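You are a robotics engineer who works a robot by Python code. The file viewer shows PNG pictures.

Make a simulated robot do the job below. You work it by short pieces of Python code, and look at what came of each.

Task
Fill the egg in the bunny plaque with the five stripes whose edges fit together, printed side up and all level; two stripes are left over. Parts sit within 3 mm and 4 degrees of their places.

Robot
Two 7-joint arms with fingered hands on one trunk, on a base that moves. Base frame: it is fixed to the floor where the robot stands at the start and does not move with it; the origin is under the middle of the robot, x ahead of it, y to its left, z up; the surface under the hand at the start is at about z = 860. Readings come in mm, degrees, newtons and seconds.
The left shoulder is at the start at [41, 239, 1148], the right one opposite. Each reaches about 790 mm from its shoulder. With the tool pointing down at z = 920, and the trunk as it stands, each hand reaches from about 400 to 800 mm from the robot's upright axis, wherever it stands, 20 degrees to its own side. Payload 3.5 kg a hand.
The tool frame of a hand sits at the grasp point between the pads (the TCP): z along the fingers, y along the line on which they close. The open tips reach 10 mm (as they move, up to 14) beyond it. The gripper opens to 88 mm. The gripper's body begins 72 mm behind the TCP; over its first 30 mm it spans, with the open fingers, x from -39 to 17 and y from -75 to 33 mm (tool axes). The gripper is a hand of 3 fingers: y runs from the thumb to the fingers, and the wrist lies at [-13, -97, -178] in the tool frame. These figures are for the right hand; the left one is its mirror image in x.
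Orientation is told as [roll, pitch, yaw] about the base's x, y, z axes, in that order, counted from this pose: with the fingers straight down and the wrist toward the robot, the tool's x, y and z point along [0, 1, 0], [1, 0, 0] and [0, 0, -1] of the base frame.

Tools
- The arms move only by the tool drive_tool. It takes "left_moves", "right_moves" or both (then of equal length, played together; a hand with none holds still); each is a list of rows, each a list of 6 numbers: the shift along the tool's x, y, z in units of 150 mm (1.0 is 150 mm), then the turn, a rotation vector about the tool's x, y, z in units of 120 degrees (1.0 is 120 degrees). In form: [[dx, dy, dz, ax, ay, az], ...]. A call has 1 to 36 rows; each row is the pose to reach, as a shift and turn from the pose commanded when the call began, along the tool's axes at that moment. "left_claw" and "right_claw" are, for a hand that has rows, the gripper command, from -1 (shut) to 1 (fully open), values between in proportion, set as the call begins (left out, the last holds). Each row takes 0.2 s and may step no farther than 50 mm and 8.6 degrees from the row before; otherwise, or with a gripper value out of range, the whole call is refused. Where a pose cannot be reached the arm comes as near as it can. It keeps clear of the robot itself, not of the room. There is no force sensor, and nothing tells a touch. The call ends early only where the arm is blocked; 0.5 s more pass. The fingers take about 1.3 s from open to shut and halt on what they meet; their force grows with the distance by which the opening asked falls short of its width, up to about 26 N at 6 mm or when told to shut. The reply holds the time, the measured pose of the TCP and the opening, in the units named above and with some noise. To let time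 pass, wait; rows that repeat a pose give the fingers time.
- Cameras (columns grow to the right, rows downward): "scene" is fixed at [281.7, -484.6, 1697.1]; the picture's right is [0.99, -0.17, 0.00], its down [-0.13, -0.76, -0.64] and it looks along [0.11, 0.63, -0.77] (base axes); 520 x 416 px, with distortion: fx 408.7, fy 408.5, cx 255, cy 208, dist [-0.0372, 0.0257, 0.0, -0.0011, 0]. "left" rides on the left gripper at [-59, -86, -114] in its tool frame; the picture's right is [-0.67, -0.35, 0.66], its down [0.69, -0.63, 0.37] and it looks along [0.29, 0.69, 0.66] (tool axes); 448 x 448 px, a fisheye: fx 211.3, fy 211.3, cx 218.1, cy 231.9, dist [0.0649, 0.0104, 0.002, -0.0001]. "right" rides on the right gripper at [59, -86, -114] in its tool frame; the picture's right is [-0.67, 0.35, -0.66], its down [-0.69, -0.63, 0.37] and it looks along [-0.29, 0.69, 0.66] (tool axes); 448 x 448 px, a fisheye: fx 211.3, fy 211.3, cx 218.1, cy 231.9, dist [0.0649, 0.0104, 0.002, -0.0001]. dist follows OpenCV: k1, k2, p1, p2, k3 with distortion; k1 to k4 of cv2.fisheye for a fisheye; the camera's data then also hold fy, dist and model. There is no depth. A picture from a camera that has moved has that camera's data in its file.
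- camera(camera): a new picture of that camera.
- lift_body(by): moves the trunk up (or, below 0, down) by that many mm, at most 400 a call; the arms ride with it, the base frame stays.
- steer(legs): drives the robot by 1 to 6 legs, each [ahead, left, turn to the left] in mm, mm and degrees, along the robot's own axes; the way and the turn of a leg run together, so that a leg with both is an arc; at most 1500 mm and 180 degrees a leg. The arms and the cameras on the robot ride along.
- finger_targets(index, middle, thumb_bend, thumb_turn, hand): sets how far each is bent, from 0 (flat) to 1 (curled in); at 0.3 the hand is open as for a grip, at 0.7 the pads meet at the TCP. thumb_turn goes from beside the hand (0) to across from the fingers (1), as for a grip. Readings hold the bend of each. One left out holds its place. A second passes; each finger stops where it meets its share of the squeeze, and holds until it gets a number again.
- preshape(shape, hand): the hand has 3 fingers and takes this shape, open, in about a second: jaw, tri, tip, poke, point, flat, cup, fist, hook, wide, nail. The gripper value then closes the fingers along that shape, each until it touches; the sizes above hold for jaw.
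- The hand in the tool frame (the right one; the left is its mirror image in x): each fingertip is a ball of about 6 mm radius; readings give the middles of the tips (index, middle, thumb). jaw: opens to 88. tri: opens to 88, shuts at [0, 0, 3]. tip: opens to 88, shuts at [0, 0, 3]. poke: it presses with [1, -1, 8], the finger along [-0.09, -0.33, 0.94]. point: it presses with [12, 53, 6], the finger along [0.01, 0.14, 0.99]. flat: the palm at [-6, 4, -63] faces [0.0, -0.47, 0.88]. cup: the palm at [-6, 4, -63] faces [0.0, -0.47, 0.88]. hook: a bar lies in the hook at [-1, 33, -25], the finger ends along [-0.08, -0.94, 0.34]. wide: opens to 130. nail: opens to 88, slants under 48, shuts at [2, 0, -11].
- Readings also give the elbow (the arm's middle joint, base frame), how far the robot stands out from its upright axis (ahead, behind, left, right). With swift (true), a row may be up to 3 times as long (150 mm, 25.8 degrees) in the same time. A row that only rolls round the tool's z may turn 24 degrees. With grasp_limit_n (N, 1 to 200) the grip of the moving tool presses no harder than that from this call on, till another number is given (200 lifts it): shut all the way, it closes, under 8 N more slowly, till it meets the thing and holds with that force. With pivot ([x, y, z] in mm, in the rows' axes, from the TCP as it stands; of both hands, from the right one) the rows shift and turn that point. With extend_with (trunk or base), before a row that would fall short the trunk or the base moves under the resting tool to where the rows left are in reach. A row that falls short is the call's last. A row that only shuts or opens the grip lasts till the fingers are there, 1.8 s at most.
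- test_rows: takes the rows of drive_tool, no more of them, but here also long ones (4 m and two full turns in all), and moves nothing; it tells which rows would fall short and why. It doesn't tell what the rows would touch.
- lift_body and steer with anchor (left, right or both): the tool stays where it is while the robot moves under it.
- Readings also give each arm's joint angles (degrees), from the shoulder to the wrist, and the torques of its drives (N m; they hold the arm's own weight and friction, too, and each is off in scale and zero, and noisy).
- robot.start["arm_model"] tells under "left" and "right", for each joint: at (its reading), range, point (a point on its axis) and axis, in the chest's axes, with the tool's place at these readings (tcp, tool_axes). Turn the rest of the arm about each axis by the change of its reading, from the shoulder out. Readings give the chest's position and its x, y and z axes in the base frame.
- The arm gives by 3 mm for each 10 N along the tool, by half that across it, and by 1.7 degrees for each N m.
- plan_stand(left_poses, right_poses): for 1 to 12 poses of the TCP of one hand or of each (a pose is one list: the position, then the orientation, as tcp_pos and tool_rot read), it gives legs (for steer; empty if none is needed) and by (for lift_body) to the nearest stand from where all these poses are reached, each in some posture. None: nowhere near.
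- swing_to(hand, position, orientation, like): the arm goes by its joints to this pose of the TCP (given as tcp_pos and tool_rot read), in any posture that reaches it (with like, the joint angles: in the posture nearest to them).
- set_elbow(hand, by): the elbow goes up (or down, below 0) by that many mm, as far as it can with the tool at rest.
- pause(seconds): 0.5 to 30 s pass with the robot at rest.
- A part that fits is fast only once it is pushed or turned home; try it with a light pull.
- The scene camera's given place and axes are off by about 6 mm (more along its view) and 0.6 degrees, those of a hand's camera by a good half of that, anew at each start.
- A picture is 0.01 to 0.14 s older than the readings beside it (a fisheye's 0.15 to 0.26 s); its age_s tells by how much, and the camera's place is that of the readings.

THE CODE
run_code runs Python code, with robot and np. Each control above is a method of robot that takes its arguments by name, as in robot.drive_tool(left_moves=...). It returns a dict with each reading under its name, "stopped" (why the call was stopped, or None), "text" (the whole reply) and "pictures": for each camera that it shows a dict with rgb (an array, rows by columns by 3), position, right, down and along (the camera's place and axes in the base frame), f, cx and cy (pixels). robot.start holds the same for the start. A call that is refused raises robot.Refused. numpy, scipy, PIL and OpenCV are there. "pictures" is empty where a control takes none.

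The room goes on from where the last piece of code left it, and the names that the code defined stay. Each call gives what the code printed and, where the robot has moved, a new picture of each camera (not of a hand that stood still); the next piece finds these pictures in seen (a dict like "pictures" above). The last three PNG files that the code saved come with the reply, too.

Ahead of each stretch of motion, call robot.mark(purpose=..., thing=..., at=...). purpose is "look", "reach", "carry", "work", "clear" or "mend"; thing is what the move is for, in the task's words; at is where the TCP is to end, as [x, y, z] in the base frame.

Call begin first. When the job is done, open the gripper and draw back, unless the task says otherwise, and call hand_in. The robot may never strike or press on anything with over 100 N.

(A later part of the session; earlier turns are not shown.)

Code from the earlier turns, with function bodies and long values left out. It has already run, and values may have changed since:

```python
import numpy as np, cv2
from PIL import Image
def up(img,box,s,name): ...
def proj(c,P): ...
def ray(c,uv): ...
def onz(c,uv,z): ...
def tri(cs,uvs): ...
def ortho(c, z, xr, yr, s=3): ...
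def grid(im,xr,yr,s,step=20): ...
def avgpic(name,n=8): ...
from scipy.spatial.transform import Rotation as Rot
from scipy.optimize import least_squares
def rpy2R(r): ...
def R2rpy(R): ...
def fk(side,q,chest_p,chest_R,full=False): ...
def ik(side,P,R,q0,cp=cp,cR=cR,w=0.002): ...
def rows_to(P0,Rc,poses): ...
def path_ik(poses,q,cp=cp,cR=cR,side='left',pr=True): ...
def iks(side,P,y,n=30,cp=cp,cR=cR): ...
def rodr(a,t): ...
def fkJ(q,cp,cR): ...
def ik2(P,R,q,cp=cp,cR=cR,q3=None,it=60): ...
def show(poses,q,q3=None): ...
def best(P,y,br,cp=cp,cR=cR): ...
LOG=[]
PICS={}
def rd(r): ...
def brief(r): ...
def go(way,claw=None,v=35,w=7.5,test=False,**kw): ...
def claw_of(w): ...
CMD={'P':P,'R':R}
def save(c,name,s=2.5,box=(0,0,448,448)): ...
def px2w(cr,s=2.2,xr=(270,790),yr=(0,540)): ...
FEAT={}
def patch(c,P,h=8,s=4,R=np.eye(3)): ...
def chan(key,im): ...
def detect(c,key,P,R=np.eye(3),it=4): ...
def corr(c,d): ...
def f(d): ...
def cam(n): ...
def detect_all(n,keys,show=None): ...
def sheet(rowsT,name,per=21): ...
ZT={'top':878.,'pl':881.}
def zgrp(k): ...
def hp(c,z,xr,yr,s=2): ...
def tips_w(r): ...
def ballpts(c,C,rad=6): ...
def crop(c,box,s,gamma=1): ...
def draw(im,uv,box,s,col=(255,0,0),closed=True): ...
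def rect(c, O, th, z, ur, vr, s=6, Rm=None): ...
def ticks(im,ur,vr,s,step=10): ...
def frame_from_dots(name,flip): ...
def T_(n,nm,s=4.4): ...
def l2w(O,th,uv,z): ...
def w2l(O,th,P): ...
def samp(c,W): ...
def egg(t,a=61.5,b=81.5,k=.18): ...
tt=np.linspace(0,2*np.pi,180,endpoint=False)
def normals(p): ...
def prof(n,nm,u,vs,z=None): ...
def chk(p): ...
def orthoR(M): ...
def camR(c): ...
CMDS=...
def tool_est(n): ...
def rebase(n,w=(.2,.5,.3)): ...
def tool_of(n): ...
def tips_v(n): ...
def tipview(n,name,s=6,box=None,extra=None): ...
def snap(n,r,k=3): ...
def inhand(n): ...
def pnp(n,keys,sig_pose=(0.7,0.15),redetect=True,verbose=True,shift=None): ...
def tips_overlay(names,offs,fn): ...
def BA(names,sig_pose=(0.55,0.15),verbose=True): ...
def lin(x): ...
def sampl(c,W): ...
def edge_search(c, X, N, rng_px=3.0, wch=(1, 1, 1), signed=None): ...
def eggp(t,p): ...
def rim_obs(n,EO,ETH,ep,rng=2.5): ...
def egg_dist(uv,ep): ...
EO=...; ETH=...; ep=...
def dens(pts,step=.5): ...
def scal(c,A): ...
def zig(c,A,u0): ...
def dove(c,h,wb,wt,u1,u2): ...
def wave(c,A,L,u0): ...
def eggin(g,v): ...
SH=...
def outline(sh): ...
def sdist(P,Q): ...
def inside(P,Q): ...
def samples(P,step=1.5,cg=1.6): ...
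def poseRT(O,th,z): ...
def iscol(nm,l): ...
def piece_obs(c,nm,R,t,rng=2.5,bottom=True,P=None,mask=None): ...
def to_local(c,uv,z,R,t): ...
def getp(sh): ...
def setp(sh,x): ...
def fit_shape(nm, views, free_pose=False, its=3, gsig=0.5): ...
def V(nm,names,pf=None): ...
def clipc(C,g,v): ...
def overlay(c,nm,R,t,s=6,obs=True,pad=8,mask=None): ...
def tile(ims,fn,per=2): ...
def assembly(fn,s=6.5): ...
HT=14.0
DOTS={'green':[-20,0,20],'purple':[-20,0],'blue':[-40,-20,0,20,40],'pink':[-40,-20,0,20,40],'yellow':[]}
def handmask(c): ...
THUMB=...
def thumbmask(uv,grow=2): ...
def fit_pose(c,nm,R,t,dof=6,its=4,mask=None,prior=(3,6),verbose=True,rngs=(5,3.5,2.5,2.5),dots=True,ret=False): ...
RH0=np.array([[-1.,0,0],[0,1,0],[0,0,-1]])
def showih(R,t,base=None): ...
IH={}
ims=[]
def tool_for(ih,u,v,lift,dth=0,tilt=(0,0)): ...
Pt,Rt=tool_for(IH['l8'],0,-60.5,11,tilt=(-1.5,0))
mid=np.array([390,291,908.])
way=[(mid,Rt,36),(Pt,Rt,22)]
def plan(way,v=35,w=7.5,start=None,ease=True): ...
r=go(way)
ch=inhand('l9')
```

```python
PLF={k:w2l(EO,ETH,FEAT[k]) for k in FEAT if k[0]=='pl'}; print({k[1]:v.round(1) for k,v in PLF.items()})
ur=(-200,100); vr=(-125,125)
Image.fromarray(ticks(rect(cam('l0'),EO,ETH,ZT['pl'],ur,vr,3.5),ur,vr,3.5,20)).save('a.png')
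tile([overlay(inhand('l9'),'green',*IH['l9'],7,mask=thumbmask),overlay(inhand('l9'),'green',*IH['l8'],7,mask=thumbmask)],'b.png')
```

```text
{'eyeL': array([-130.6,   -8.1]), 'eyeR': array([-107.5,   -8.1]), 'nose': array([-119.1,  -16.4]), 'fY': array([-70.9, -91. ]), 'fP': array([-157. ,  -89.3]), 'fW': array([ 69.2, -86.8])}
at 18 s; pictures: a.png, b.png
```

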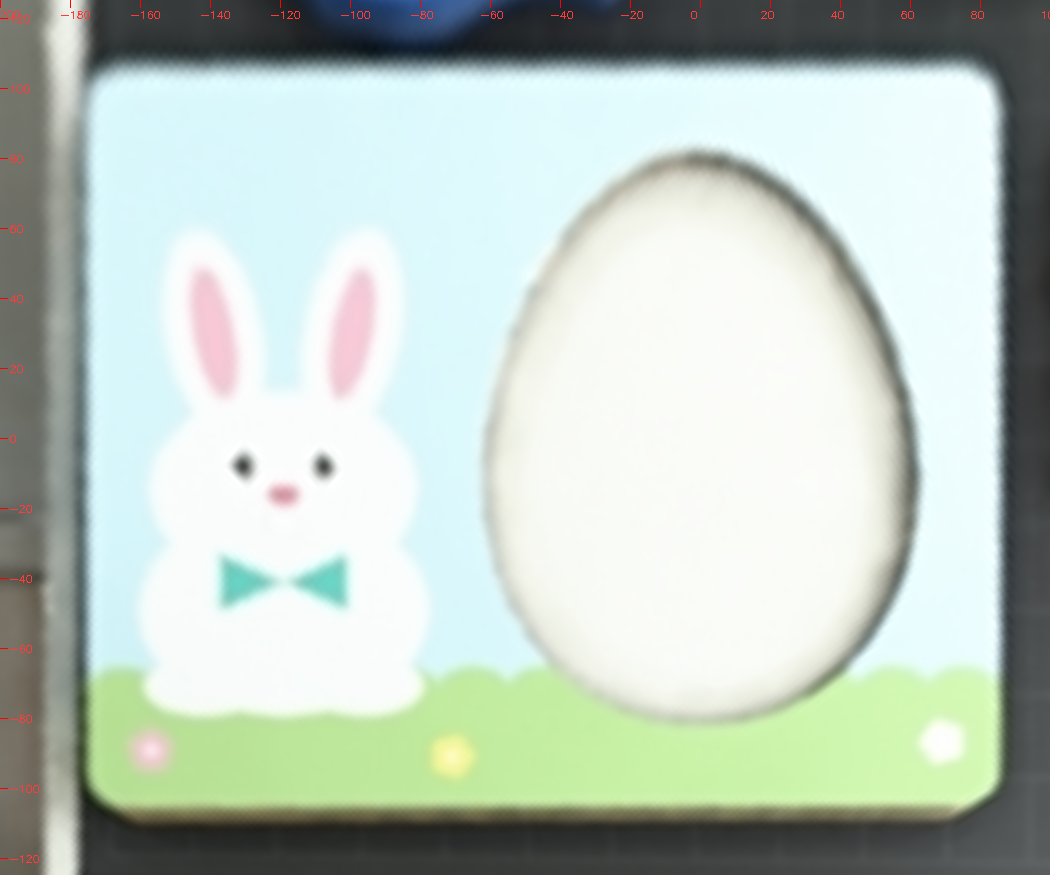

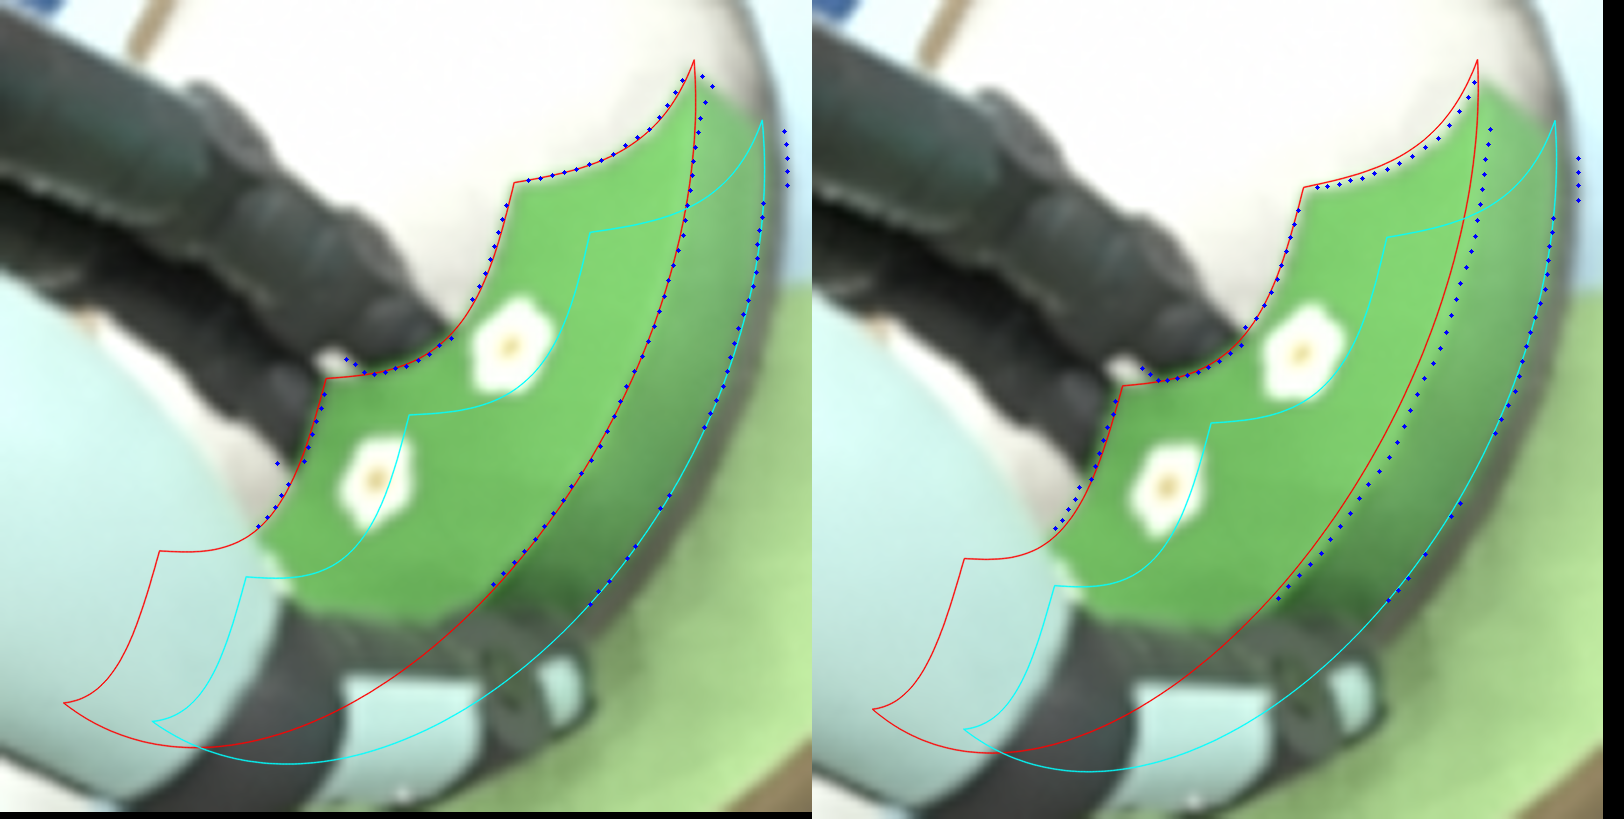

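```python
RECT=np.array([-175.,85,-105,105])
def plaque_samples():
    pe=eggp(tt,ep); ne=normals(pe); p=[pe]; n=[-ne]; kind=[np.zeros(len(pe),int)]
    vs=np.arange(-90,91,3.); us=np.arange(-160,71,3.)
    for j,(pp,nn) in enumerate([(np.c_[np.full(len(vs),RECT[0]),vs],(-1,0)),(np.c_[np.full(len(vs),RECT[1]),vs],(1,0)),(np.c_[us,np.full(len(us),RECT[2])],(0,-1)),(np.c_[us,np.full(len(us),RECT[3])],(0,1))]):
        p.append(pp); n.append(np.tile(nn,(len(pp),1))); kind.append(np.full(len(pp),j+1))
    return np.vstack(p),np.vstack(n).astype(float),np.concatenate(kind)
HANDP=np.array([[0,215],[50,248],[95,212],[140,188],[160,192],[195,210],[232,245],[215,268],[200,280],[228,282],[252,286],[254,310],[232,322],[205,327],[178,326],[125,298],[85,350],[70,448],[0,448]],np.float32)
def handmask(uv,grow=2): return np.array([cv2.pointPolygonTest(HANDP,(float(a),float(b)),True)>-grow for a,b in uv])
def occl(c,objs,shape=(448,448),grow=3):
    m=np.zeros(c['rgb'].shape[:2],np.uint8)
    for nm,R,t in objs:
        P=outline(SH[nm])[::2]
        for z in np.linspace(0,-HT,8): cv2.fillPoly(m,[np.round(proj(c,np.c_[P,np.full(len(P),z)]@R.T+t)).astype(np.int32)],1)
    if grow: m=cv2.dilate(m,cv2.getStructuringElement(cv2.MORPH_ELLIPSE,(2*grow+1,2*grow+1)))
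    return lambda uv: m[np.clip(np.round(uv[:,1]).astype(int),0,m.shape[0]-1),np.clip(np.round(uv[:,0]).astype(int),0,m.shape[1]-1)]>0
def plaque_obs(c,R,t,rng,mask):
    p,n,kind=plaque_samples(); X=np.c_[p,np.zeros(len(p))]@R.T+t; N=np.c_[n,np.zeros(len(p))]@R.T
    off,st,ok,sc,inn,ou=edge_search(c,X,N,rng,(1,1,.3),signed=-1)
    uv=proj(c,X+off[:,None]*N); slope=((c['position']-X)*N).sum(1)/(c['position']-X)[:,2]
    ok&=(st>.05)&(inn[:,1]>.3)&(sc>.3)&~mask(uv)
    ok&=np.where(kind==0,(slope*6*sc>1.2)|(slope<0),True)
    return uv[ok],p[ok],n[ok],sc[ok],kind[ok],slope[ok]
def fit_plaque(c,R,t,mask,dof=6,prior=(2,.4),verbose=True,rngs=(5,3,2,2),show=None):
    R0_,t0_=R.copy(),t.copy()
    for it,rg in enumerate(rngs):
        uv,p,n,sc,kind,slope=plaque_obs(c,R,t,rg,mask); du=[];dl=[];dk=[]
        for k,q in PLF.items():
            X=t+R@np.r_[q,0]; d=detect(c,k,X,R)
            if d and np.linalg.norm(d[1]-X)<3.5 and not mask(d[0][None])[0] and abs(d[2]/PLA[k]-1)<.3: du.append(d[0]); dl.append(np.r_[q,0]); dk.append(k[1])
        def app(x):
            x=x if dof==6 else np.array([x[0],x[1],0,0,0,x[2]])
            return R@Rot.from_rotvec(np.radians(x[3:])).as_matrix(),t+R@x[:3]
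        wt=np.where((kind==0)&(slope<0),.4,1)
        def f(x):
            Rn,tn=app(x); q=to_local(c,uv,np.zeros(len(uv)),Rn,tn); e=((q-p)*n).sum(1)*sc/.5*wt
            ed=(proj(c,np.array(dl)@Rn.T+tn)-du).ravel()/.2 if du else []
            return np.r_[e,ed,(tn-t0_)/prior[0],np.degrees(Rot.from_matrix(Rn@R0_.T).as_rotvec())/prior[1]]
        s=least_squares(f,np.zeros(6 if dof==6 else 3),loss='cauchy',f_scale=2. if it<2 else 1.); R,t=app(s.x)
    sd=np.sqrt(np.diag(np.linalg.inv(s.jac.T@s.jac)))
    e=((to_local(c,uv,np.zeros(len(uv)),R,t)-p)*n).sum(1)
    if verbose: print('plaque',dk,'res by kind',[(j,int((kind==j).sum()),round(float(np.median(e[kind==j])),2)) for j in range(5) if (kind==j).any()],'dots',(s.fun[len(uv):-6]*.2).round(1),'sd',sd.round(2))
    if show:
        box=np.array([90,100,400,430]) if c['model']=='fisheye' else np.array([195,115,315,215]); s_=3.6 if c['model']=='fisheye' else 9
        im=crop(c,box,s_); draw(im,proj(c,np.c_[eggp(tt,ep),0*tt]@R.T+t),box,s_)
        for q in uv: cv2.circle(im,tuple(np.round((q-box[:2]+.5)*s_-.5).astype(int)),2,(0,0,255),-1)
        Image.fromarray(im).save(show)
    return R,t
PLA={k:detect(cam('l0'),k,FEAT[k])[2] for k in PLF}
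RP,tP=poseRT(EO,ETH,ZT['pl'])
for n in ['l0','l1','l2','l3','l5','l8']:
    c=cam(n); uv,p,nn,sc,kind,slope=plaque_obs(c,RP,tP,3,handmask); e=((to_local(c,uv,np.zeros(len(uv)),RP,tP)-p)*nn).sum(1)
    print(n,[(j,int((kind==j).sum()),round(float(np.median(e[kind==j])),2), np.polyfit(p[kind==j][:,1 if j<3 else 0],e[kind==j],1)[0].round(4)) for j in range(5) if (kind==j).sum()>3])
def held_world(n,ih=None):
    P,R=tool_of(n); ih=ih or IH[n]; return R@ih[0],P+R@ih[1]
def rel(Rp,tp,R,t):
    q=Rp.T@(t-tp); return np.r_[q[:2],q[2]+6-HT],np.degrees(Rot.from_matrix(Rp.T@R).as_rotvec())
c=cam('l9'); om=occl(c,[('green',*held_world('l9'))]); mk=lambda uv: om(uv)|handmask(uv)
Rp,tp=fit_plaque(c,RP,tP,mk,show='a.png'); print('plaque shift',(tp-tP).round(2),np.degrees(Rot.from_matrix(Rp@RP.T).as_rotvec()).round(2))
print('green u,v,lift / rot',*[x.round(2) for x in rel(Rp,tp,*held_world('l9'))])
```

```text
l0 [(0, 132, -0.16, np.float64(0.0022)), (1, 61, -0.34, np.float64(0.0004)), (2, 61, 0.16, np.float64(-0.0024)), (3, 77, 0.2, np.float64(-0.0025)), (4, 76, 0.22, np.float64(0.0026))]
l1 [(0, 134, -0.02, np.float64(0.0002)), (1, 53, 0.03, np.float64(-0.0007)), (2, 48, -0.12, np.float64(-0.0028)), (3, 29, 0.1, np.float64(-0.0016)), (4, 58, 0.27, np.float64(0.0032))]
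l2 [(0, 63, -0.09, np.float64(-0.0071)), (1, 7, -1.45, np.float64(0.0107)), (2, 20, 0.08, np.float64(-0.005)), (4, 77, 0.18, np.float64(0.0014))]
l3 [(0, 48, -0.16, np.float64(-0.0066)), (2, 11, -0.07, np.float64(-0.0082)), (4, 77, 0.15, np.float64(0.0013))]
l5 [(0, 55, -0.18, np.float64(0.0021)), (2, 15, -0.09, np.float64(-0.0014)), (4, 77, 0.16, np.float64(0.0014))]
l8 [(0, 40, -0.17, np.float64(0.0091)), (2, 12, -0.07, np.float64(-0.0052)), (4, 77, 0.13, np.float64(0.0016))]
plaque ['fY', 'fP', 'fW'] res by kind [(0, 84, 0.09), (1, 42, -0.03), (2, 61, 0.05), (3, 77, -0.01), (4, 32, 0.55)] dots [ 0.2  0.   0.1  0.4  0.2 -0.3] sd [0.06 0.11 0.15 0.08 0.08 0.04]
plaque shift [-0.56  0.37 -1.9 ] [0.05 0.07 0.16]
green u,v,lift / rot [  0.76 -62.46  12.1 ] [1.56 2.49 0.59]
at 18 s; pictures: a.png
```

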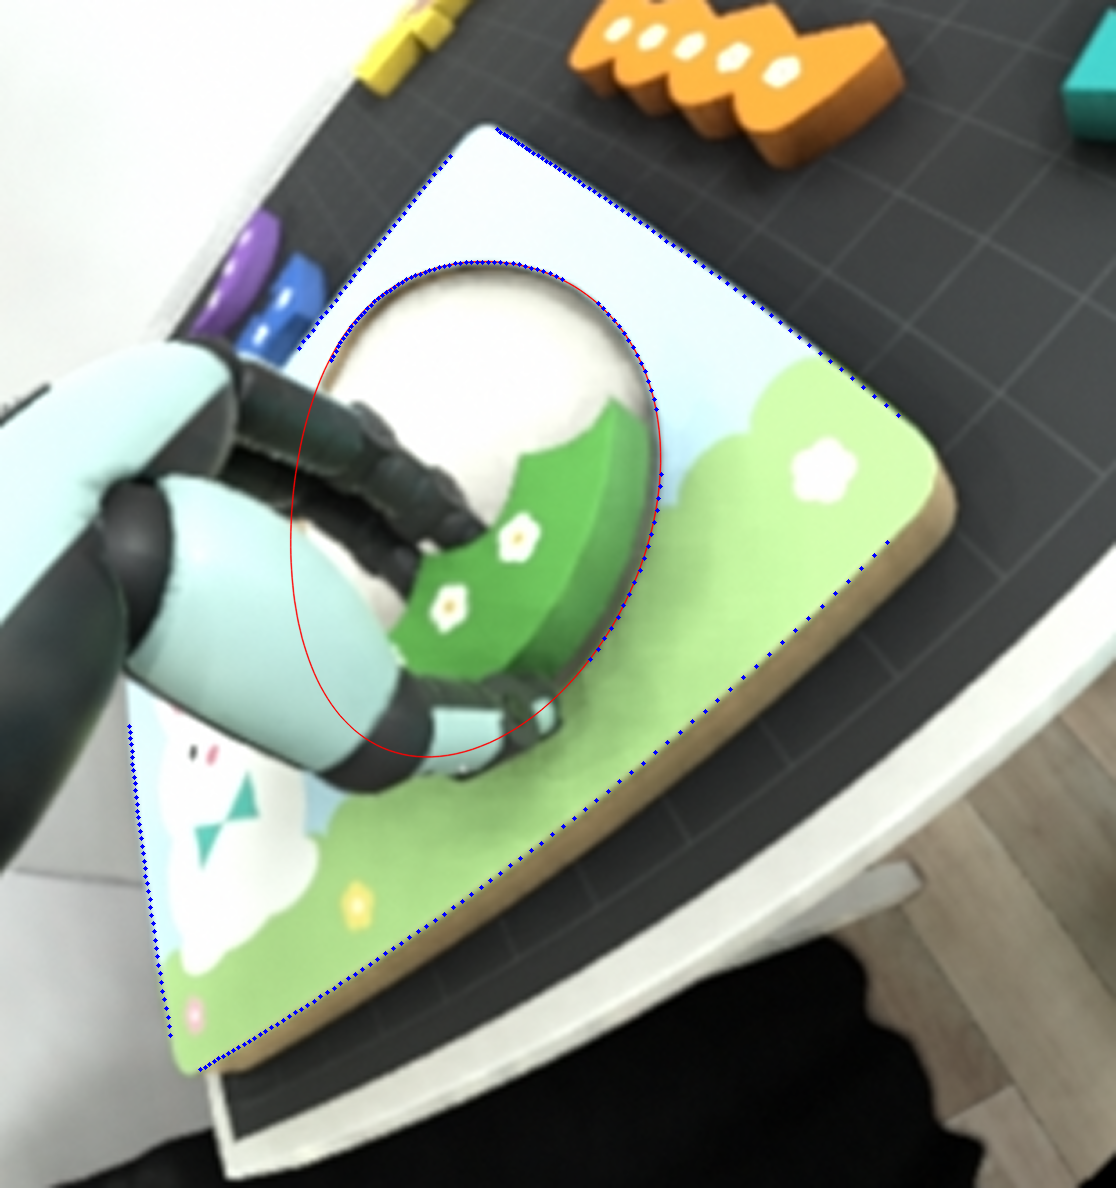

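```python
def servo(Rp,tp,R,t,u,v,lift,rot=(0,0,0),base=None):
    Rd=Rp@Rot.from_rotvec(np.radians(rot)).as_matrix(); td=tp+Rp@np.array([u,v,lift-6+HT])
    Pc,Rc=base or (CMD['P'],CMD['R']); dR=Rd@R.T
    return td+dR@(Pc-t),dR@Rc
hw=held_world('l9')
A=servo(Rp,tp,*hw,0,-60.0,9); B=servo(Rp,tp,*hw,0,-60.0,3.5); C=servo(Rp,tp,*hw,0,-61.5,2.8)
r=go([(*A,5),(*B,4),(*C,2)])
def measure(n,nm,prev,others=(),show=None,mask=thumbmask,ov=None):
    ch=inhand(n); IH[n]=fit_pose(ch,nm,*prev,mask=mask); showih(*IH[n],base=RH0 if IH[n][0][1,1]>0 else RH0@np.diag([-1,-1,1]))
    c=cam(n); hw=held_world(n); om=occl(c,[(nm,*hw)]+list(others)); mk=lambda uv: om(uv)|handmask(uv)
    Rp,tp=fit_plaque(c,RP,tP,mk,show=show); print('plaque shift',(tp-tP).round(2),np.degrees(Rot.from_matrix(Rp@RP.T).as_rotvec()).round(2))
    print(nm,'u,v,lift / rot',*[x.round(2) for x in rel(Rp,tp,*hw)])
    if ov: Image.fromarray(overlay(ch,nm,*IH[n],7,mask=mask,pad=20)).save(ov)
    return Rp,tp,hw
snap('l10',r); Rp,tp,hw=measure('l10','green',IH['l9'],ov='a.png')
```

```text
t 19.3 stop None tcp [347.1, 302.3, 889.2] [-0.5, 0.2, 4.2] open 26.2 tips [[-4.1, 18.2, 4.0], [8.9, 18.8, 2.7], [-0.2, -20.6, 2.5]] q [1.3, 65.7, -29.7, 131.0, 40.9, -76.2, 84.0] chest [-16.1, -0.2, 1249.8]
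  cmd [347.5 300.9 885.2] [-0.5  0.1  4.2] rows 5
green n 89 dots 2 med px 0.43 sd [0.22 0.36 0.42 0.46 0.54 0.53]
  in hand t [ 2.07  2.7  -5.51] tilt about u,v,z [-1.85 -1.89 -1.04]
plaque ['eyeL', 'nose', 'fY', 'fP', 'fW'] res by kind [(0, 65, 0.14), (1, 36, -0.01), (2, 61, 0.02), (3, 77, 0.02), (4, 31, 0.48)] dots [ 0.1  0.1 -0.   0.1  0.1  0.   0.2  0.3  0.  -0.3] sd [0.06 0.09 0.12 0.06 0.07 0.04]
plaque shift [ 0.63  1.13 -1.49] [-0.05  0.05  0.05]
green u,v,lift / rot [  0.13 -62.16   8.91] [-2.01 -2.3  -3.02]
at 19 s; pictures: scene, left, a.png
```

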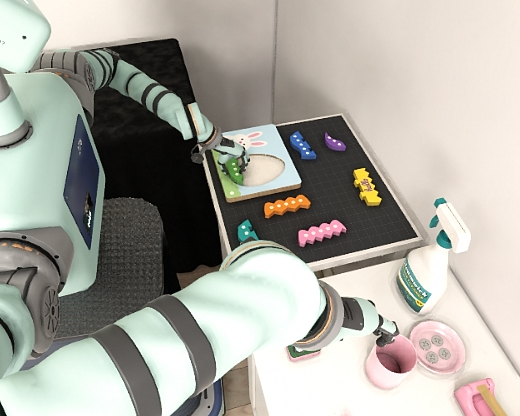

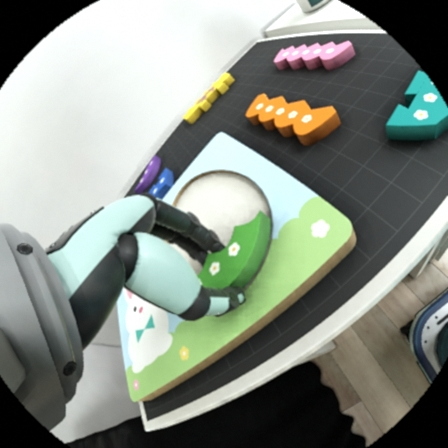

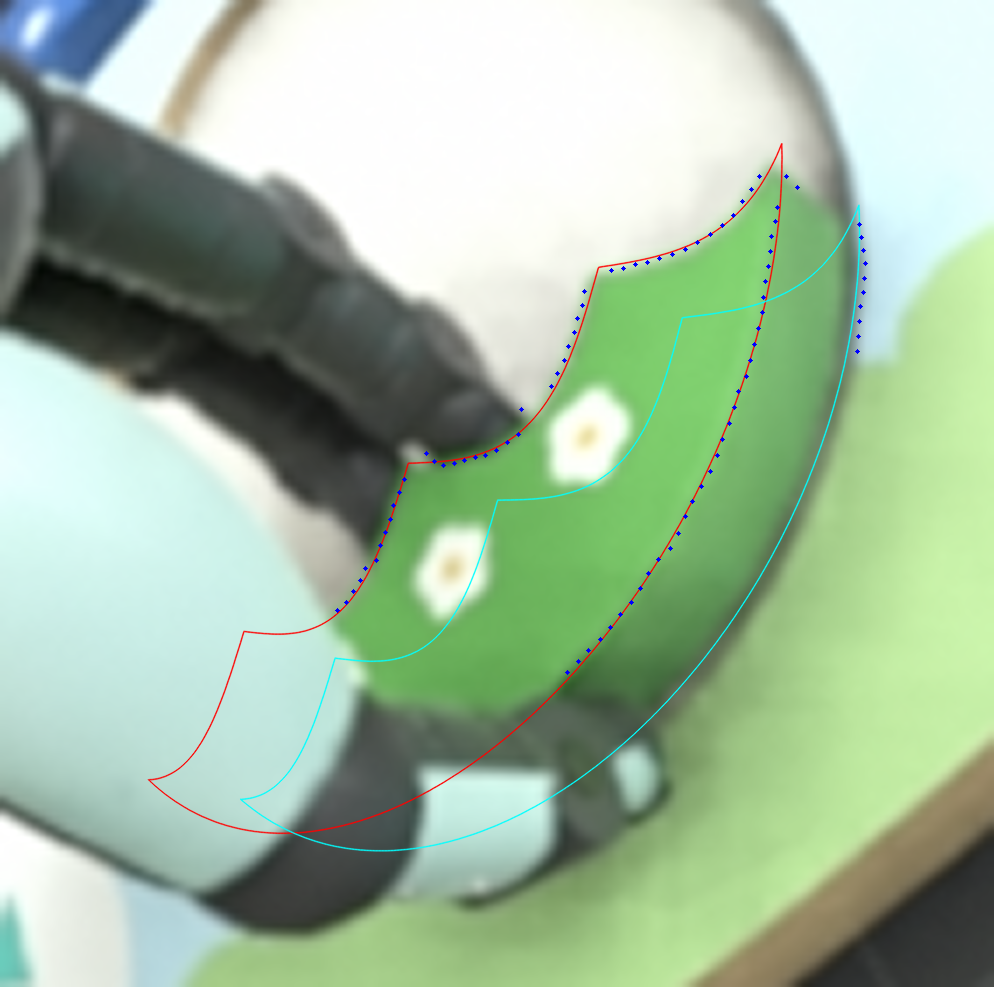

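```python
for r_ in LOG[-4:]: print(r_['left_joint torques'],r_['left_tcp_pos'],r_['left_bend'],r_['left_joint angles'])
def jac_force(ra,rb):
    cpp=np.array(rb['chest position']); cRR=np.array(rb['chest axes']).T
    J=fkJ(np.array(rb['left_joint angles']),cpp,cRR)[2][:3]/1000
    dt=np.array(rb['left_joint torques'])-np.array(ra['left_joint torques']); print('dtau',dt.round(2),'Jz',J[2].round(2),'F',np.linalg.lstsq(J.T,dt,rcond=None)[0].round(1))
jac_force(LOG[-2],LOG[-1])
hw=held_world('l10',IH['l9']); print([x.round(2) for x in rel(Rp,tp,*hw)])
a=crop(PICS['l9'],[180,195,290,325],5); b=crop(PICS['l10'],[180,195,290,325],5)
PICS['s10']=avgpic('scene',4); cs=cam('s10'); box=np.array([205,135,275,195]); im=crop(cs,box,14)
P=outline(SH['green'])
draw(im,proj(cs,np.c_[P,0*P[:,0]]@hw[0].T+hw[1]),box,14); draw(im,proj(cs,np.c_[eggp(tt,ep),0*tt]@RP.T+tP),box,14,(0,0,255))
tile([a,b],'a.png'); Image.fromarray(im).save('b.png')
```

```text
[17.68, 4.44, 3.71, 3.54, -0.08, 0.05, 0.05] [596.0, 227.0, 871.1] [0.58, 0.59, 0.57, 1.0] [43.1, 31.2, -39.1, 73.6, 41.0, -79.8, 78.6]
[20.19, 4.34, 4.58, 3.28, -0.22, 0.07, 0.01] [591.9, 227.6, 902.1] [0.59, 0.59, 0.57, 1.0] [43.7, 34.4, -37.9, 79.9, 45.9, -85.3, 79.9]
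[7.06, 7.68, 4.03, 3.24, -0.26, -0.01, 0.02] [344.0, 299.3, 893.7] [0.59, 0.59, 0.57, 1.0] [0.8, 63.6, -29.5, 133.1, 38.6, -81.7, 85.7]
[1.25, 7.38, 0.92, 1.66, 0.49, -0.09, -0.05] [347.1, 302.3, 889.2] [0.59, 0.59, 0.56, 1.0] [1.3, 65.7, -29.7, 131.0, 40.9, -76.2, 84.0]
dtau [-5.81 -0.3  -3.11 -1.58  0.75 -0.08 -0.07] Jz [ 0.31  0.06  0.29  0.21 -0.07  0.02  0.01] F [-6.7  1.7 -7.3]
[array([ -0.99, -60.45,   6.54]), array([-0.02,  0.23, -0.02])]
at 19 s; pictures: a.png, b.png
```

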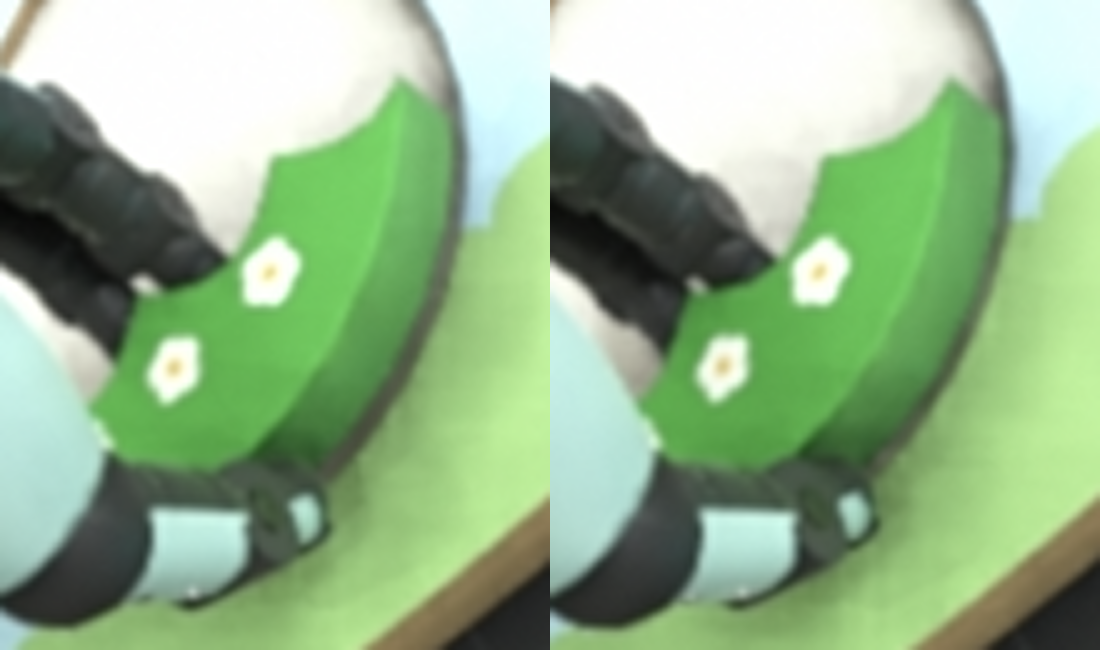

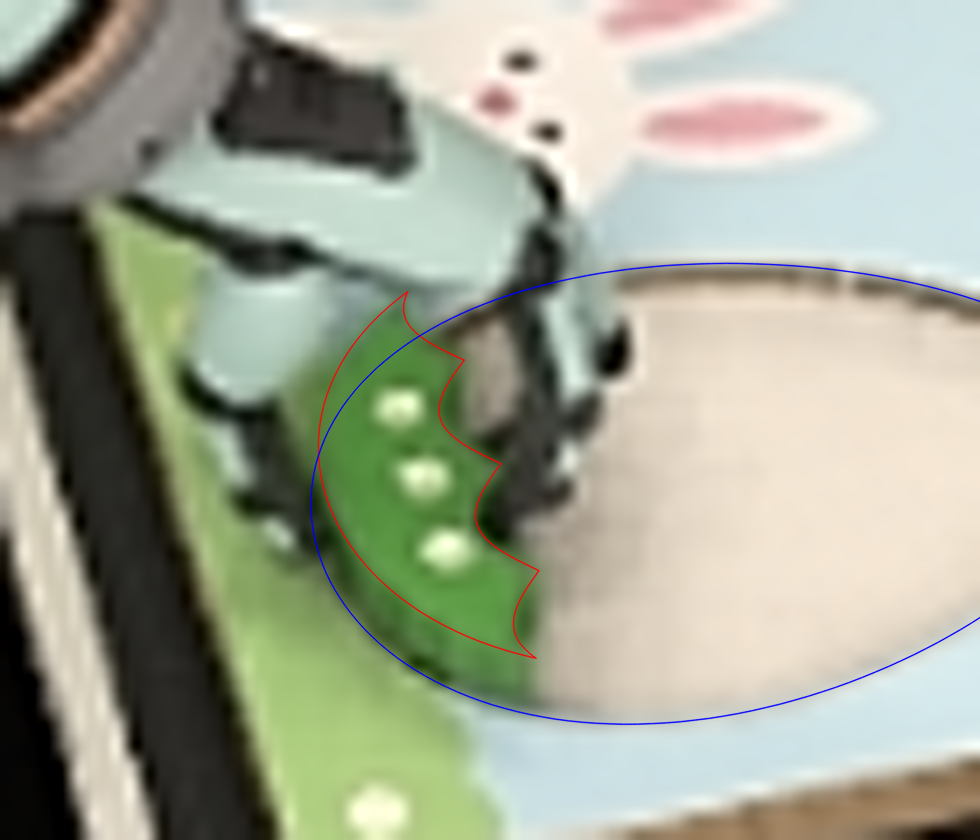

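```python
c9=cam('l9'); hw9=held_world('l9'); om=occl(c9,[('green',*hw9)]); Rp9,tp9=fit_plaque(c9,RP,tP,lambda uv: om(uv)|handmask(uv),verbose=False)
A=servo(Rp9,tp9,*hw9,0.4,-58.8,3.8,(-6,0,0),base=CMDS['l9'])
r=go([(*A,4)],w=4)
snap('l11',r); IH['l11']=IH['l9']; hw=held_world('l11'); c=cam('l11'); om=occl(c,[('green',*hw)])
Rp,tp=fit_plaque(c,RP,tP,lambda uv: om(uv)|handmask(uv)); print((tp-tP).round(2),[x.round(2) for x in rel(Rp,tp,*hw)])
jac_force(LOG[-3],LOG[-1])
Image.fromarray(overlay(inhand('l11'),'green',*IH['l9'],7,obs=False,pad=20)).save('a.png')
```

```text
t 20.1 stop None tcp [347.9, 301.5, 887.0] [-0.7, 6.1, 4.1] open 26.1 tips [[-5.2, 17.6, 3.2], [8.9, 18.8, 2.7], [-0.7, -21.1, 1.9]] q [5.9, 66.4, -30.9, 128.6, 51.1, -79.6, 82.5] chest [-13.0, -1.0, 1249.1]
  cmd [349.9 300.8 886.5] [-0.8  6.1  4.2] rows 3
plaque ['eyeL', 'nose', 'fY', 'fP', 'fW'] res by kind [(0, 77, 0.02), (1, 32, 0.05), (2, 61, 0.02), (3, 77, 0.01), (4, 32, 0.48)] dots [-0.1  0.2 -0.   0.2  0.1 -0.1  0.1  0.2  0.1 -0.3] sd [0.06 0.08 0.13 0.07 0.08 0.04]
[-0.23 -0.34 -2.6 ] [array([ -1.59, -58.47,   4.26]), array([-4.95,  0.22, -0.09])]
dtau [-0.31  0.03 -0.55 -0.66  0.15 -0.1  -0.02] Jz [ 0.31  0.07  0.29  0.19 -0.05  0.02  0.01] F [ 0.8  0.3 -2.4]
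at 20 s; pictures: scene, left, a.png
```

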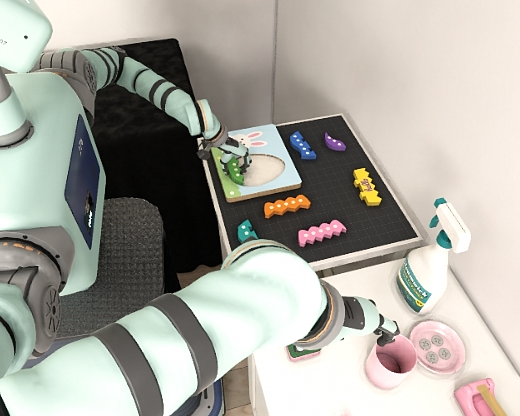

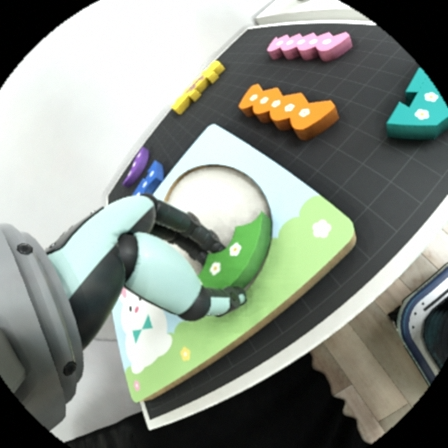

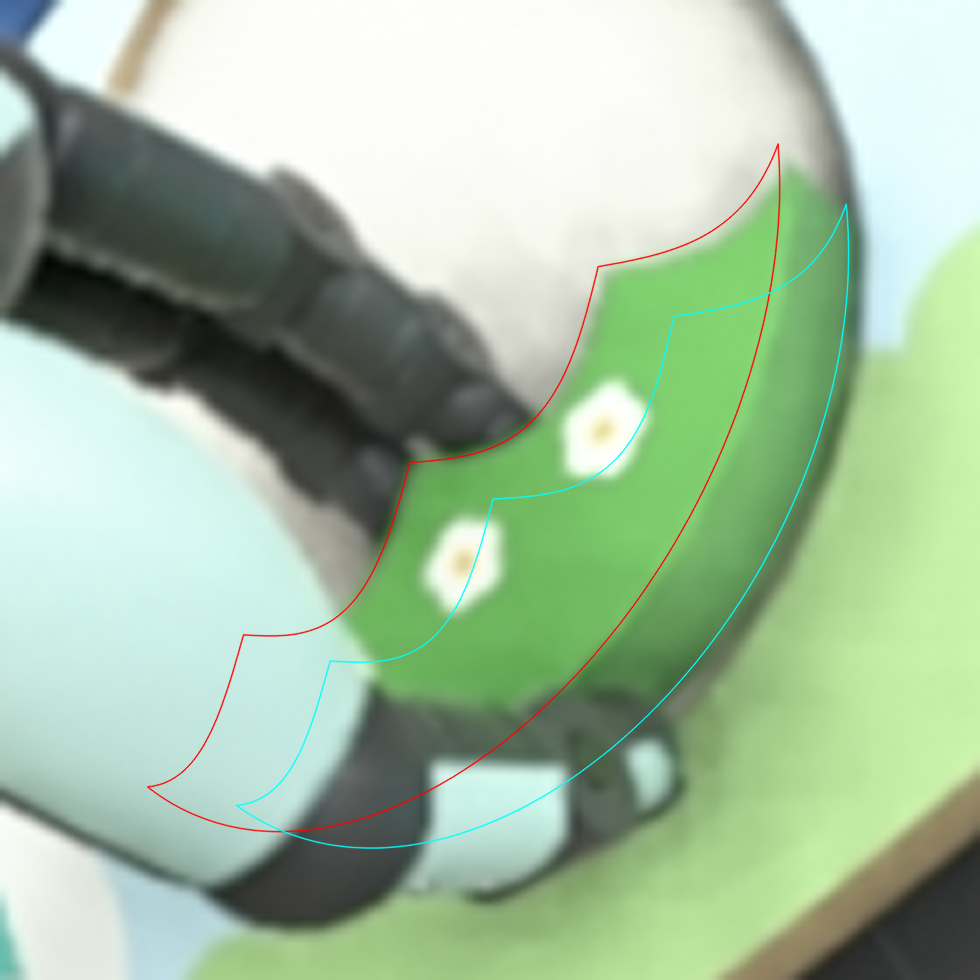

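```python
r=go([(CMD['P']+RP@np.array([1.6,1.0,0.3]),CMD['R'],3)])
snap('l12',r); 
def rimmask_for(n,Rp,tp,w=2.5):
    c=cam(n); rim=proj(c,np.c_[eggp(np.linspace(0,2*np.pi,720),ep),np.zeros(720)]@Rp.T+tp)
    return lambda uv: np.linalg.norm(uv[:,None]-rim[None],axis=-1).min(1)<w
def measure(n,nm,prev,others=(),show=None,mask=thumbmask,ov=None,prior=(3,6),rimw=2.5):
    c=cam(n); om=occl(c,[(nm,*held_world(n,prev))]+list(others)); mk=lambda uv: om(uv)|handmask(uv)
    Rp,tp=fit_plaque(c,RP,tP,mk,show=show,prior=(3,.4)); print('plaque shift',(tp-tP).round(2),np.degrees(Rot.from_matrix(Rp@RP.T).as_rotvec()).round(2))
    rm=rimmask_for(n,Rp,tp,rimw); mk2=lambda uv,grow=2: mask(uv,grow)|(rm(uv) if grow==2 else False)
    ch=inhand(n); IH[n]=fit_pose(ch,nm,*prev,mask=mk2,prior=prior); showih(*IH[n],base=RH0 if IH[n][0][1,1]>0 else RH0@np.diag([-1,-1,1]))
    hw=held_world(n); print(nm,'u,v,lift / rot',*[x.round(2) for x in rel(Rp,tp,*hw)])
    if ov: Image.fromarray(overlay(ch,nm,*IH[n],7,mask=mk2,pad=20)).save(ov)
    return Rp,tp,hw
Rp,tp,hw=measure('l12','green',IH['l9'],ov='a.png',prior=(1,3)); jac_force(LOG[-4],LOG[-1])
def margin(nm,Rp,tp,R,t):
    P=outline(SH[nm]); X=(np.c_[P,np.full(len(P),-HT)]@R.T+t-tp)@Rp; d=egg_dist(X[:,:2],ep)
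    for side,m in (('left',P[:,0]<-20),('mid',abs(P[:,0])<=20),('right',P[:,0]>20)):
        i=np.argmax(np.where(m,d,-99)); print('  ',side,'gap to rim',round(-d[i],2),'at',P[i].round(0),'z over rim',X[i,2].round(1),end=';')
    print()
margin('green',Rp,tp,*hw)
```

```text
t 20.8 stop None tcp [348.7, 299.2, 886.8] [-0.7, 6.2, 4.2] open 25.9 tips [[-4.7, 17.8, 2.3], [8.9, 18.8, 2.7], [0.0, -21.7, 2.1]] q [6.3, 66.1, -31.1, 128.4, 51.3, -79.9, 82.6] chest [-13.5, -1.0, 1249.2]
  cmd [351.1 299.3 886.8] [-0.8  6.1  4.2] rows 2
plaque ['eyeL', 'nose', 'fY', 'fP', 'fW'] res by kind [(0, 68, -0.07), (1, 32, 0.01), (2, 61, -0.02), (3, 77, 0.01), (4, 32, 0.19)] dots [ 0.   0.2  0.   0.1  0.1  0.   0.1  0.4  0.  -0.3] sd [0.06 0.07 0.12 0.07 0.07 0.04]
plaque shift [ 0.38 -0.99 -1.23] [0.04 0.05 0.33]
green n 80 dots 2 med px 0.21 sd [0.18 0.32 0.37 0.45 0.54 0.5 ]
  in hand t [ 3.06  3.48 -3.78] tilt about u,v,z [-0.09 -0.11  0.59]
green u,v,lift / rot [ -0.13 -59.     4.46] [-6.25 -0.72 -1.63]
dtau [-0.12  0.04 -0.74 -0.78  0.2   0.1   0.01] Jz [ 0.31  0.07  0.29  0.19 -0.05  0.02  0.01] F [ 1.4  0.  -3. ]
   left gap to rim 1.78 at [-52.   9.] z over rim -3.2;   mid gap to rim 1.49 at [ 20. -17.] z over rim 0.6;   right gap to rim -0.16 at [52.  9.] z over rim -1.7;
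at 21 s; pictures: scene, a.png
```

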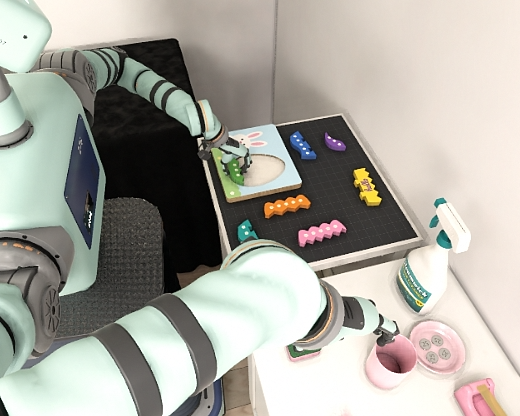

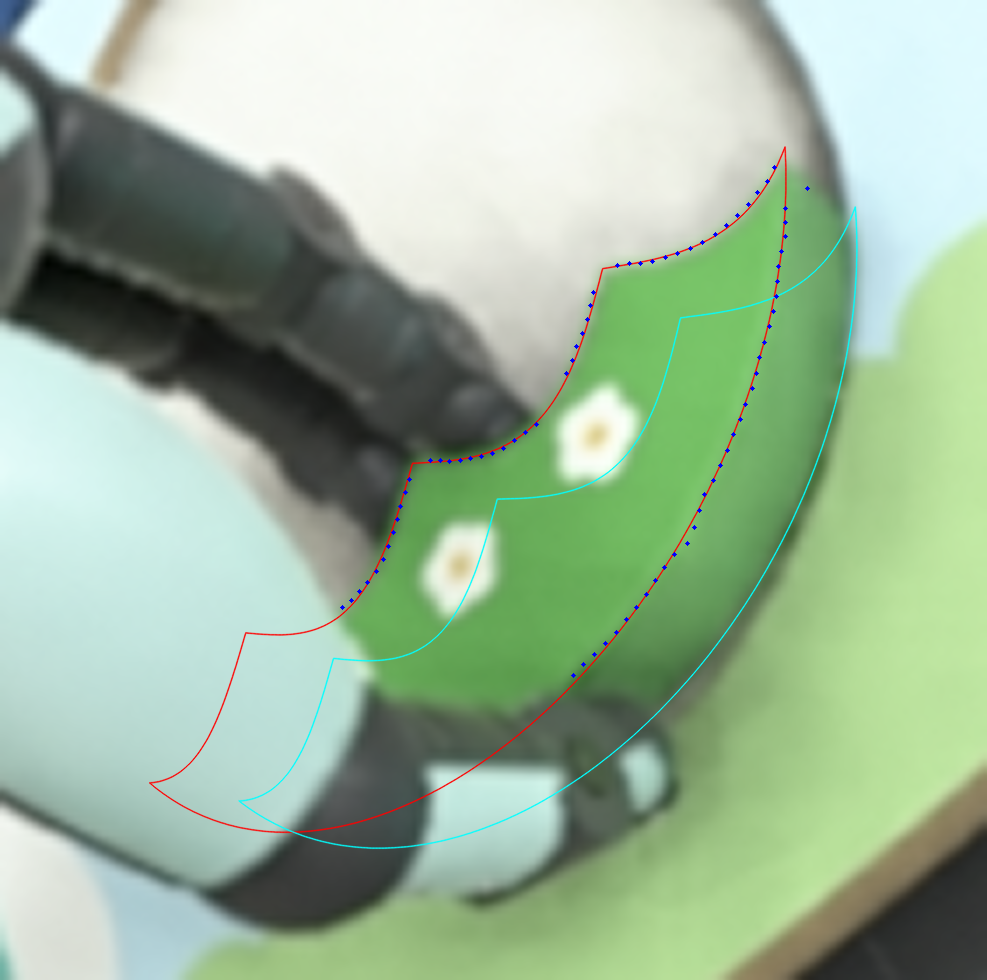

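```python
r=go([(CMD['P'],CMD['R'])],claw=claw_of(38))
snap('l13',r); c=cam('l13')
Rg,tg=poseRT(l2w(EO,ETH,[0,-60],0),ETH,ZT['pl']-6+HT)
om=occl(c,[('green',Rg,tg)]); Rp,tp=fit_plaque(c,RP,tP,lambda uv: om(uv)|handmask(uv),prior=(3,.4))
def seated(Rp,tp,u,v,a=0): return Rp@Rot.from_euler('z',a,degrees=True).as_matrix(),tp+Rp@np.array([u,v,HT-6])
rm=rimmask_for('l13',Rp,tp); mk2=lambda uv,grow=2: handmask(uv,grow)|(rm(uv) if grow==2 else False)
for dof in (3,6):
    Rg,tg=fit_pose(c,'green',*seated(Rp,tp,0,-60),dof=dof,mask=mk2); print([x.round(2) for x in rel(Rp,tp,Rg,tg)])
Image.fromarray(overlay(c,'green',Rg,tg,7,mask=mk2,pad=20)).save('a.png')
```

```text
t 22.3 stop None tcp [349.1, 299.1, 886.3] [-0.6, 6.0, 4.2] open 40.6 tips [[-4.7, 27.6, 3.2], [9.0, 24.3, 2.3], [-0.6, -27.2, 2.3]] q [6.2, 65.9, -31.1, 128.5, 50.9, -79.9, 82.6] chest [-13.1, -0.8, 1249.2]
  cmd [351.1 299.3 886.8] [-0.8  6.1  4.2] rows 1
plaque ['eyeL', 'nose', 'fY', 'fP', 'fW'] res by kind [(0, 66, 0.06), (1, 32, 0.03), (2, 61, 0.01), (3, 77, 0.01), (4, 32, 0.36)] dots [-0.   0.2  0.   0.2  0.  -0.   0.2  0.2  0.  -0.3] sd [0.06 0.07 0.12 0.07 0.07 0.04]
green n 55 dots 0 med px 0.16 sd [0.11 0.12 0.24]
[array([ -0.57, -56.73,  -0.  ]), array([ 0.  , -0.  , -0.01])]
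green n 55 dots 0 med px 0.13 sd [0.26 1.25 1.73 1.56 1.95 1.45]
[array([ -0.45, -58.1 ,   3.  ]), array([0.7 , 3.36, 1.33])]
at 22 s; pictures: scene, left, a.png
```

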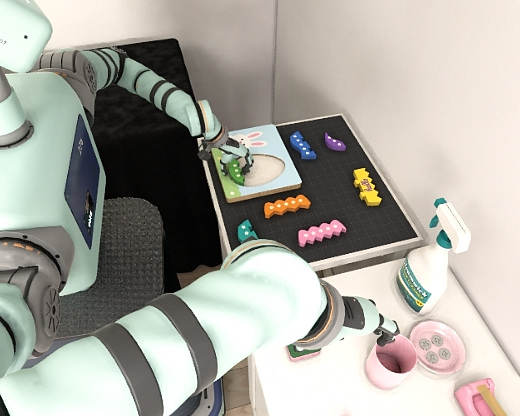

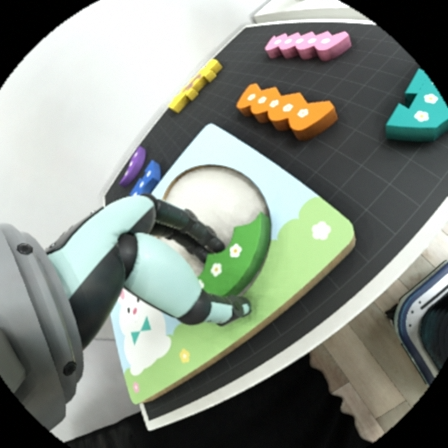

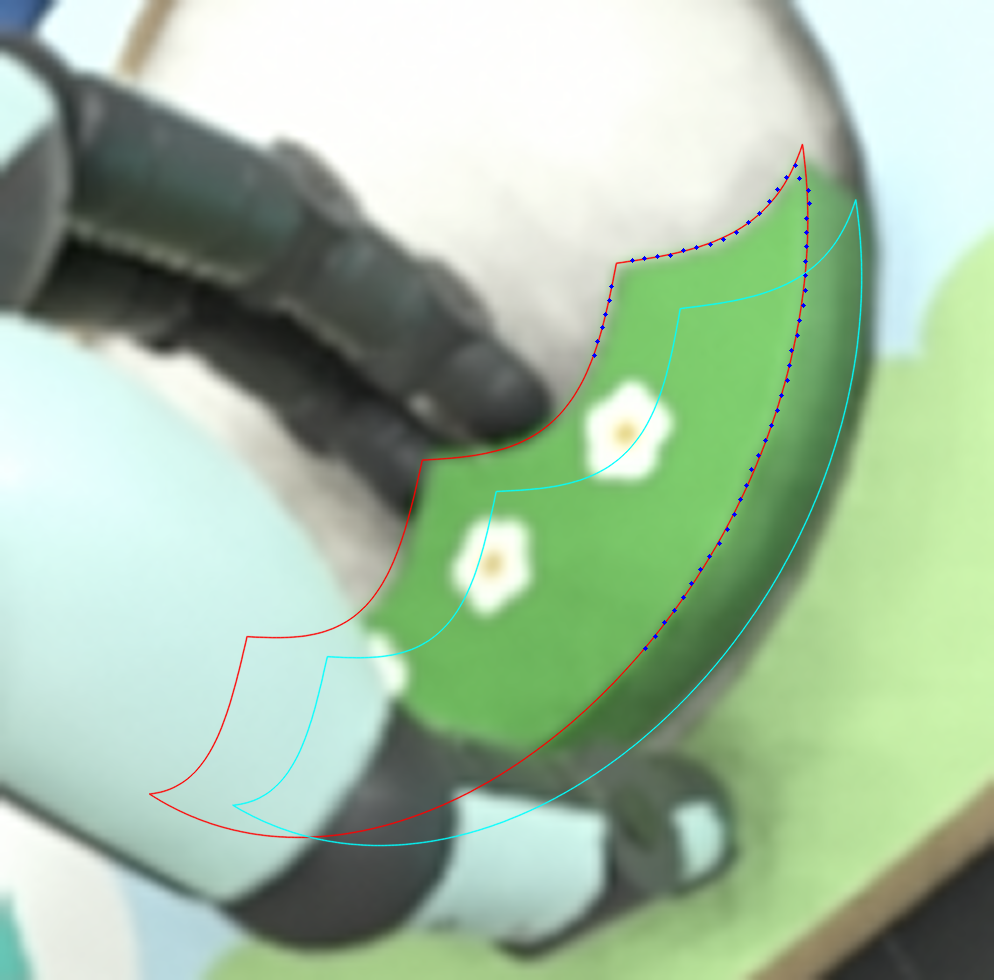

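```python
def scene_plaque(n,objs,hand_r=None):
    PICS[n]=avgpic('scene',6); cs=cam(n); return cs
def cam_in(c,Rp,tp):   # camera expressed in the plaque's frame
    c=dict(c); c['position']=Rp.T@(c['position']-tp)
    for k in('right','down','along'): c[k]=Rp.T@c[k]
    return c
cs=scene_plaque('s13',[])
for k in [('pl','fW'),('pl','eyeR'),('pl','nose'),('pl','fP')]:
    d=detect(cs,k,FEAT[k]); print(k,d and (d[1]-FEAT[k]).round(2))
chp=cam_in(cam('l13'),Rp,tp); csp=cam_in(cs,RP,tP)
for u in (-20,0,20):
    X=np.array([u-.5,-57,9.]); a=detect(chp,('green',1),X); b=detect(csp,('green',1),X)
    print(u,a and (a[1].round(2),a[2]),b and (b[1].round(2),b[2]))
    if a and b: print('   ',tri([chp,csp],[a[0],b[0]]))
box=np.array([205,135,275,195]); im=crop(cs,box,14); P=outline(SH['green'])
draw(im,proj(csp,np.c_[P+[-.57,-56.7],8+0*P[:,0]]),box,14); Image.fromarray(im).save('a.png')
```

```text
('pl', 'fW') [ 0.53 -0.77  0.  ]
('pl', 'eyeR') [-0.32 -0.93  0.  ]
('pl', 'nose') None
('pl', 'fP') None
-20 None (array([-20.07, -56.64,   9.  ]), np.float32(64.25357))
0 (array([ -0.87, -57.35,   9.  ]), np.float32(74.680305)) (array([ -0.14, -57.21,   9.  ]), np.float32(60.131702))
    (array([ -1.15360645, -56.9364644 ,   8.14803761]), [array([0.22, 0.03]), array([ 0.02, -0.05])])
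20 (array([ 19.14, -57.56,   9.  ]), np.float32(75.9861)) (array([ 19.82, -56.92,   9.  ]), np.float32(62.658657))
    (array([ 18.71862346, -56.71171398,   7.79280864]), [array([-0.05, -0.01]), array([-0.01,  0.01])])
at 22 s; pictures: a.png
```

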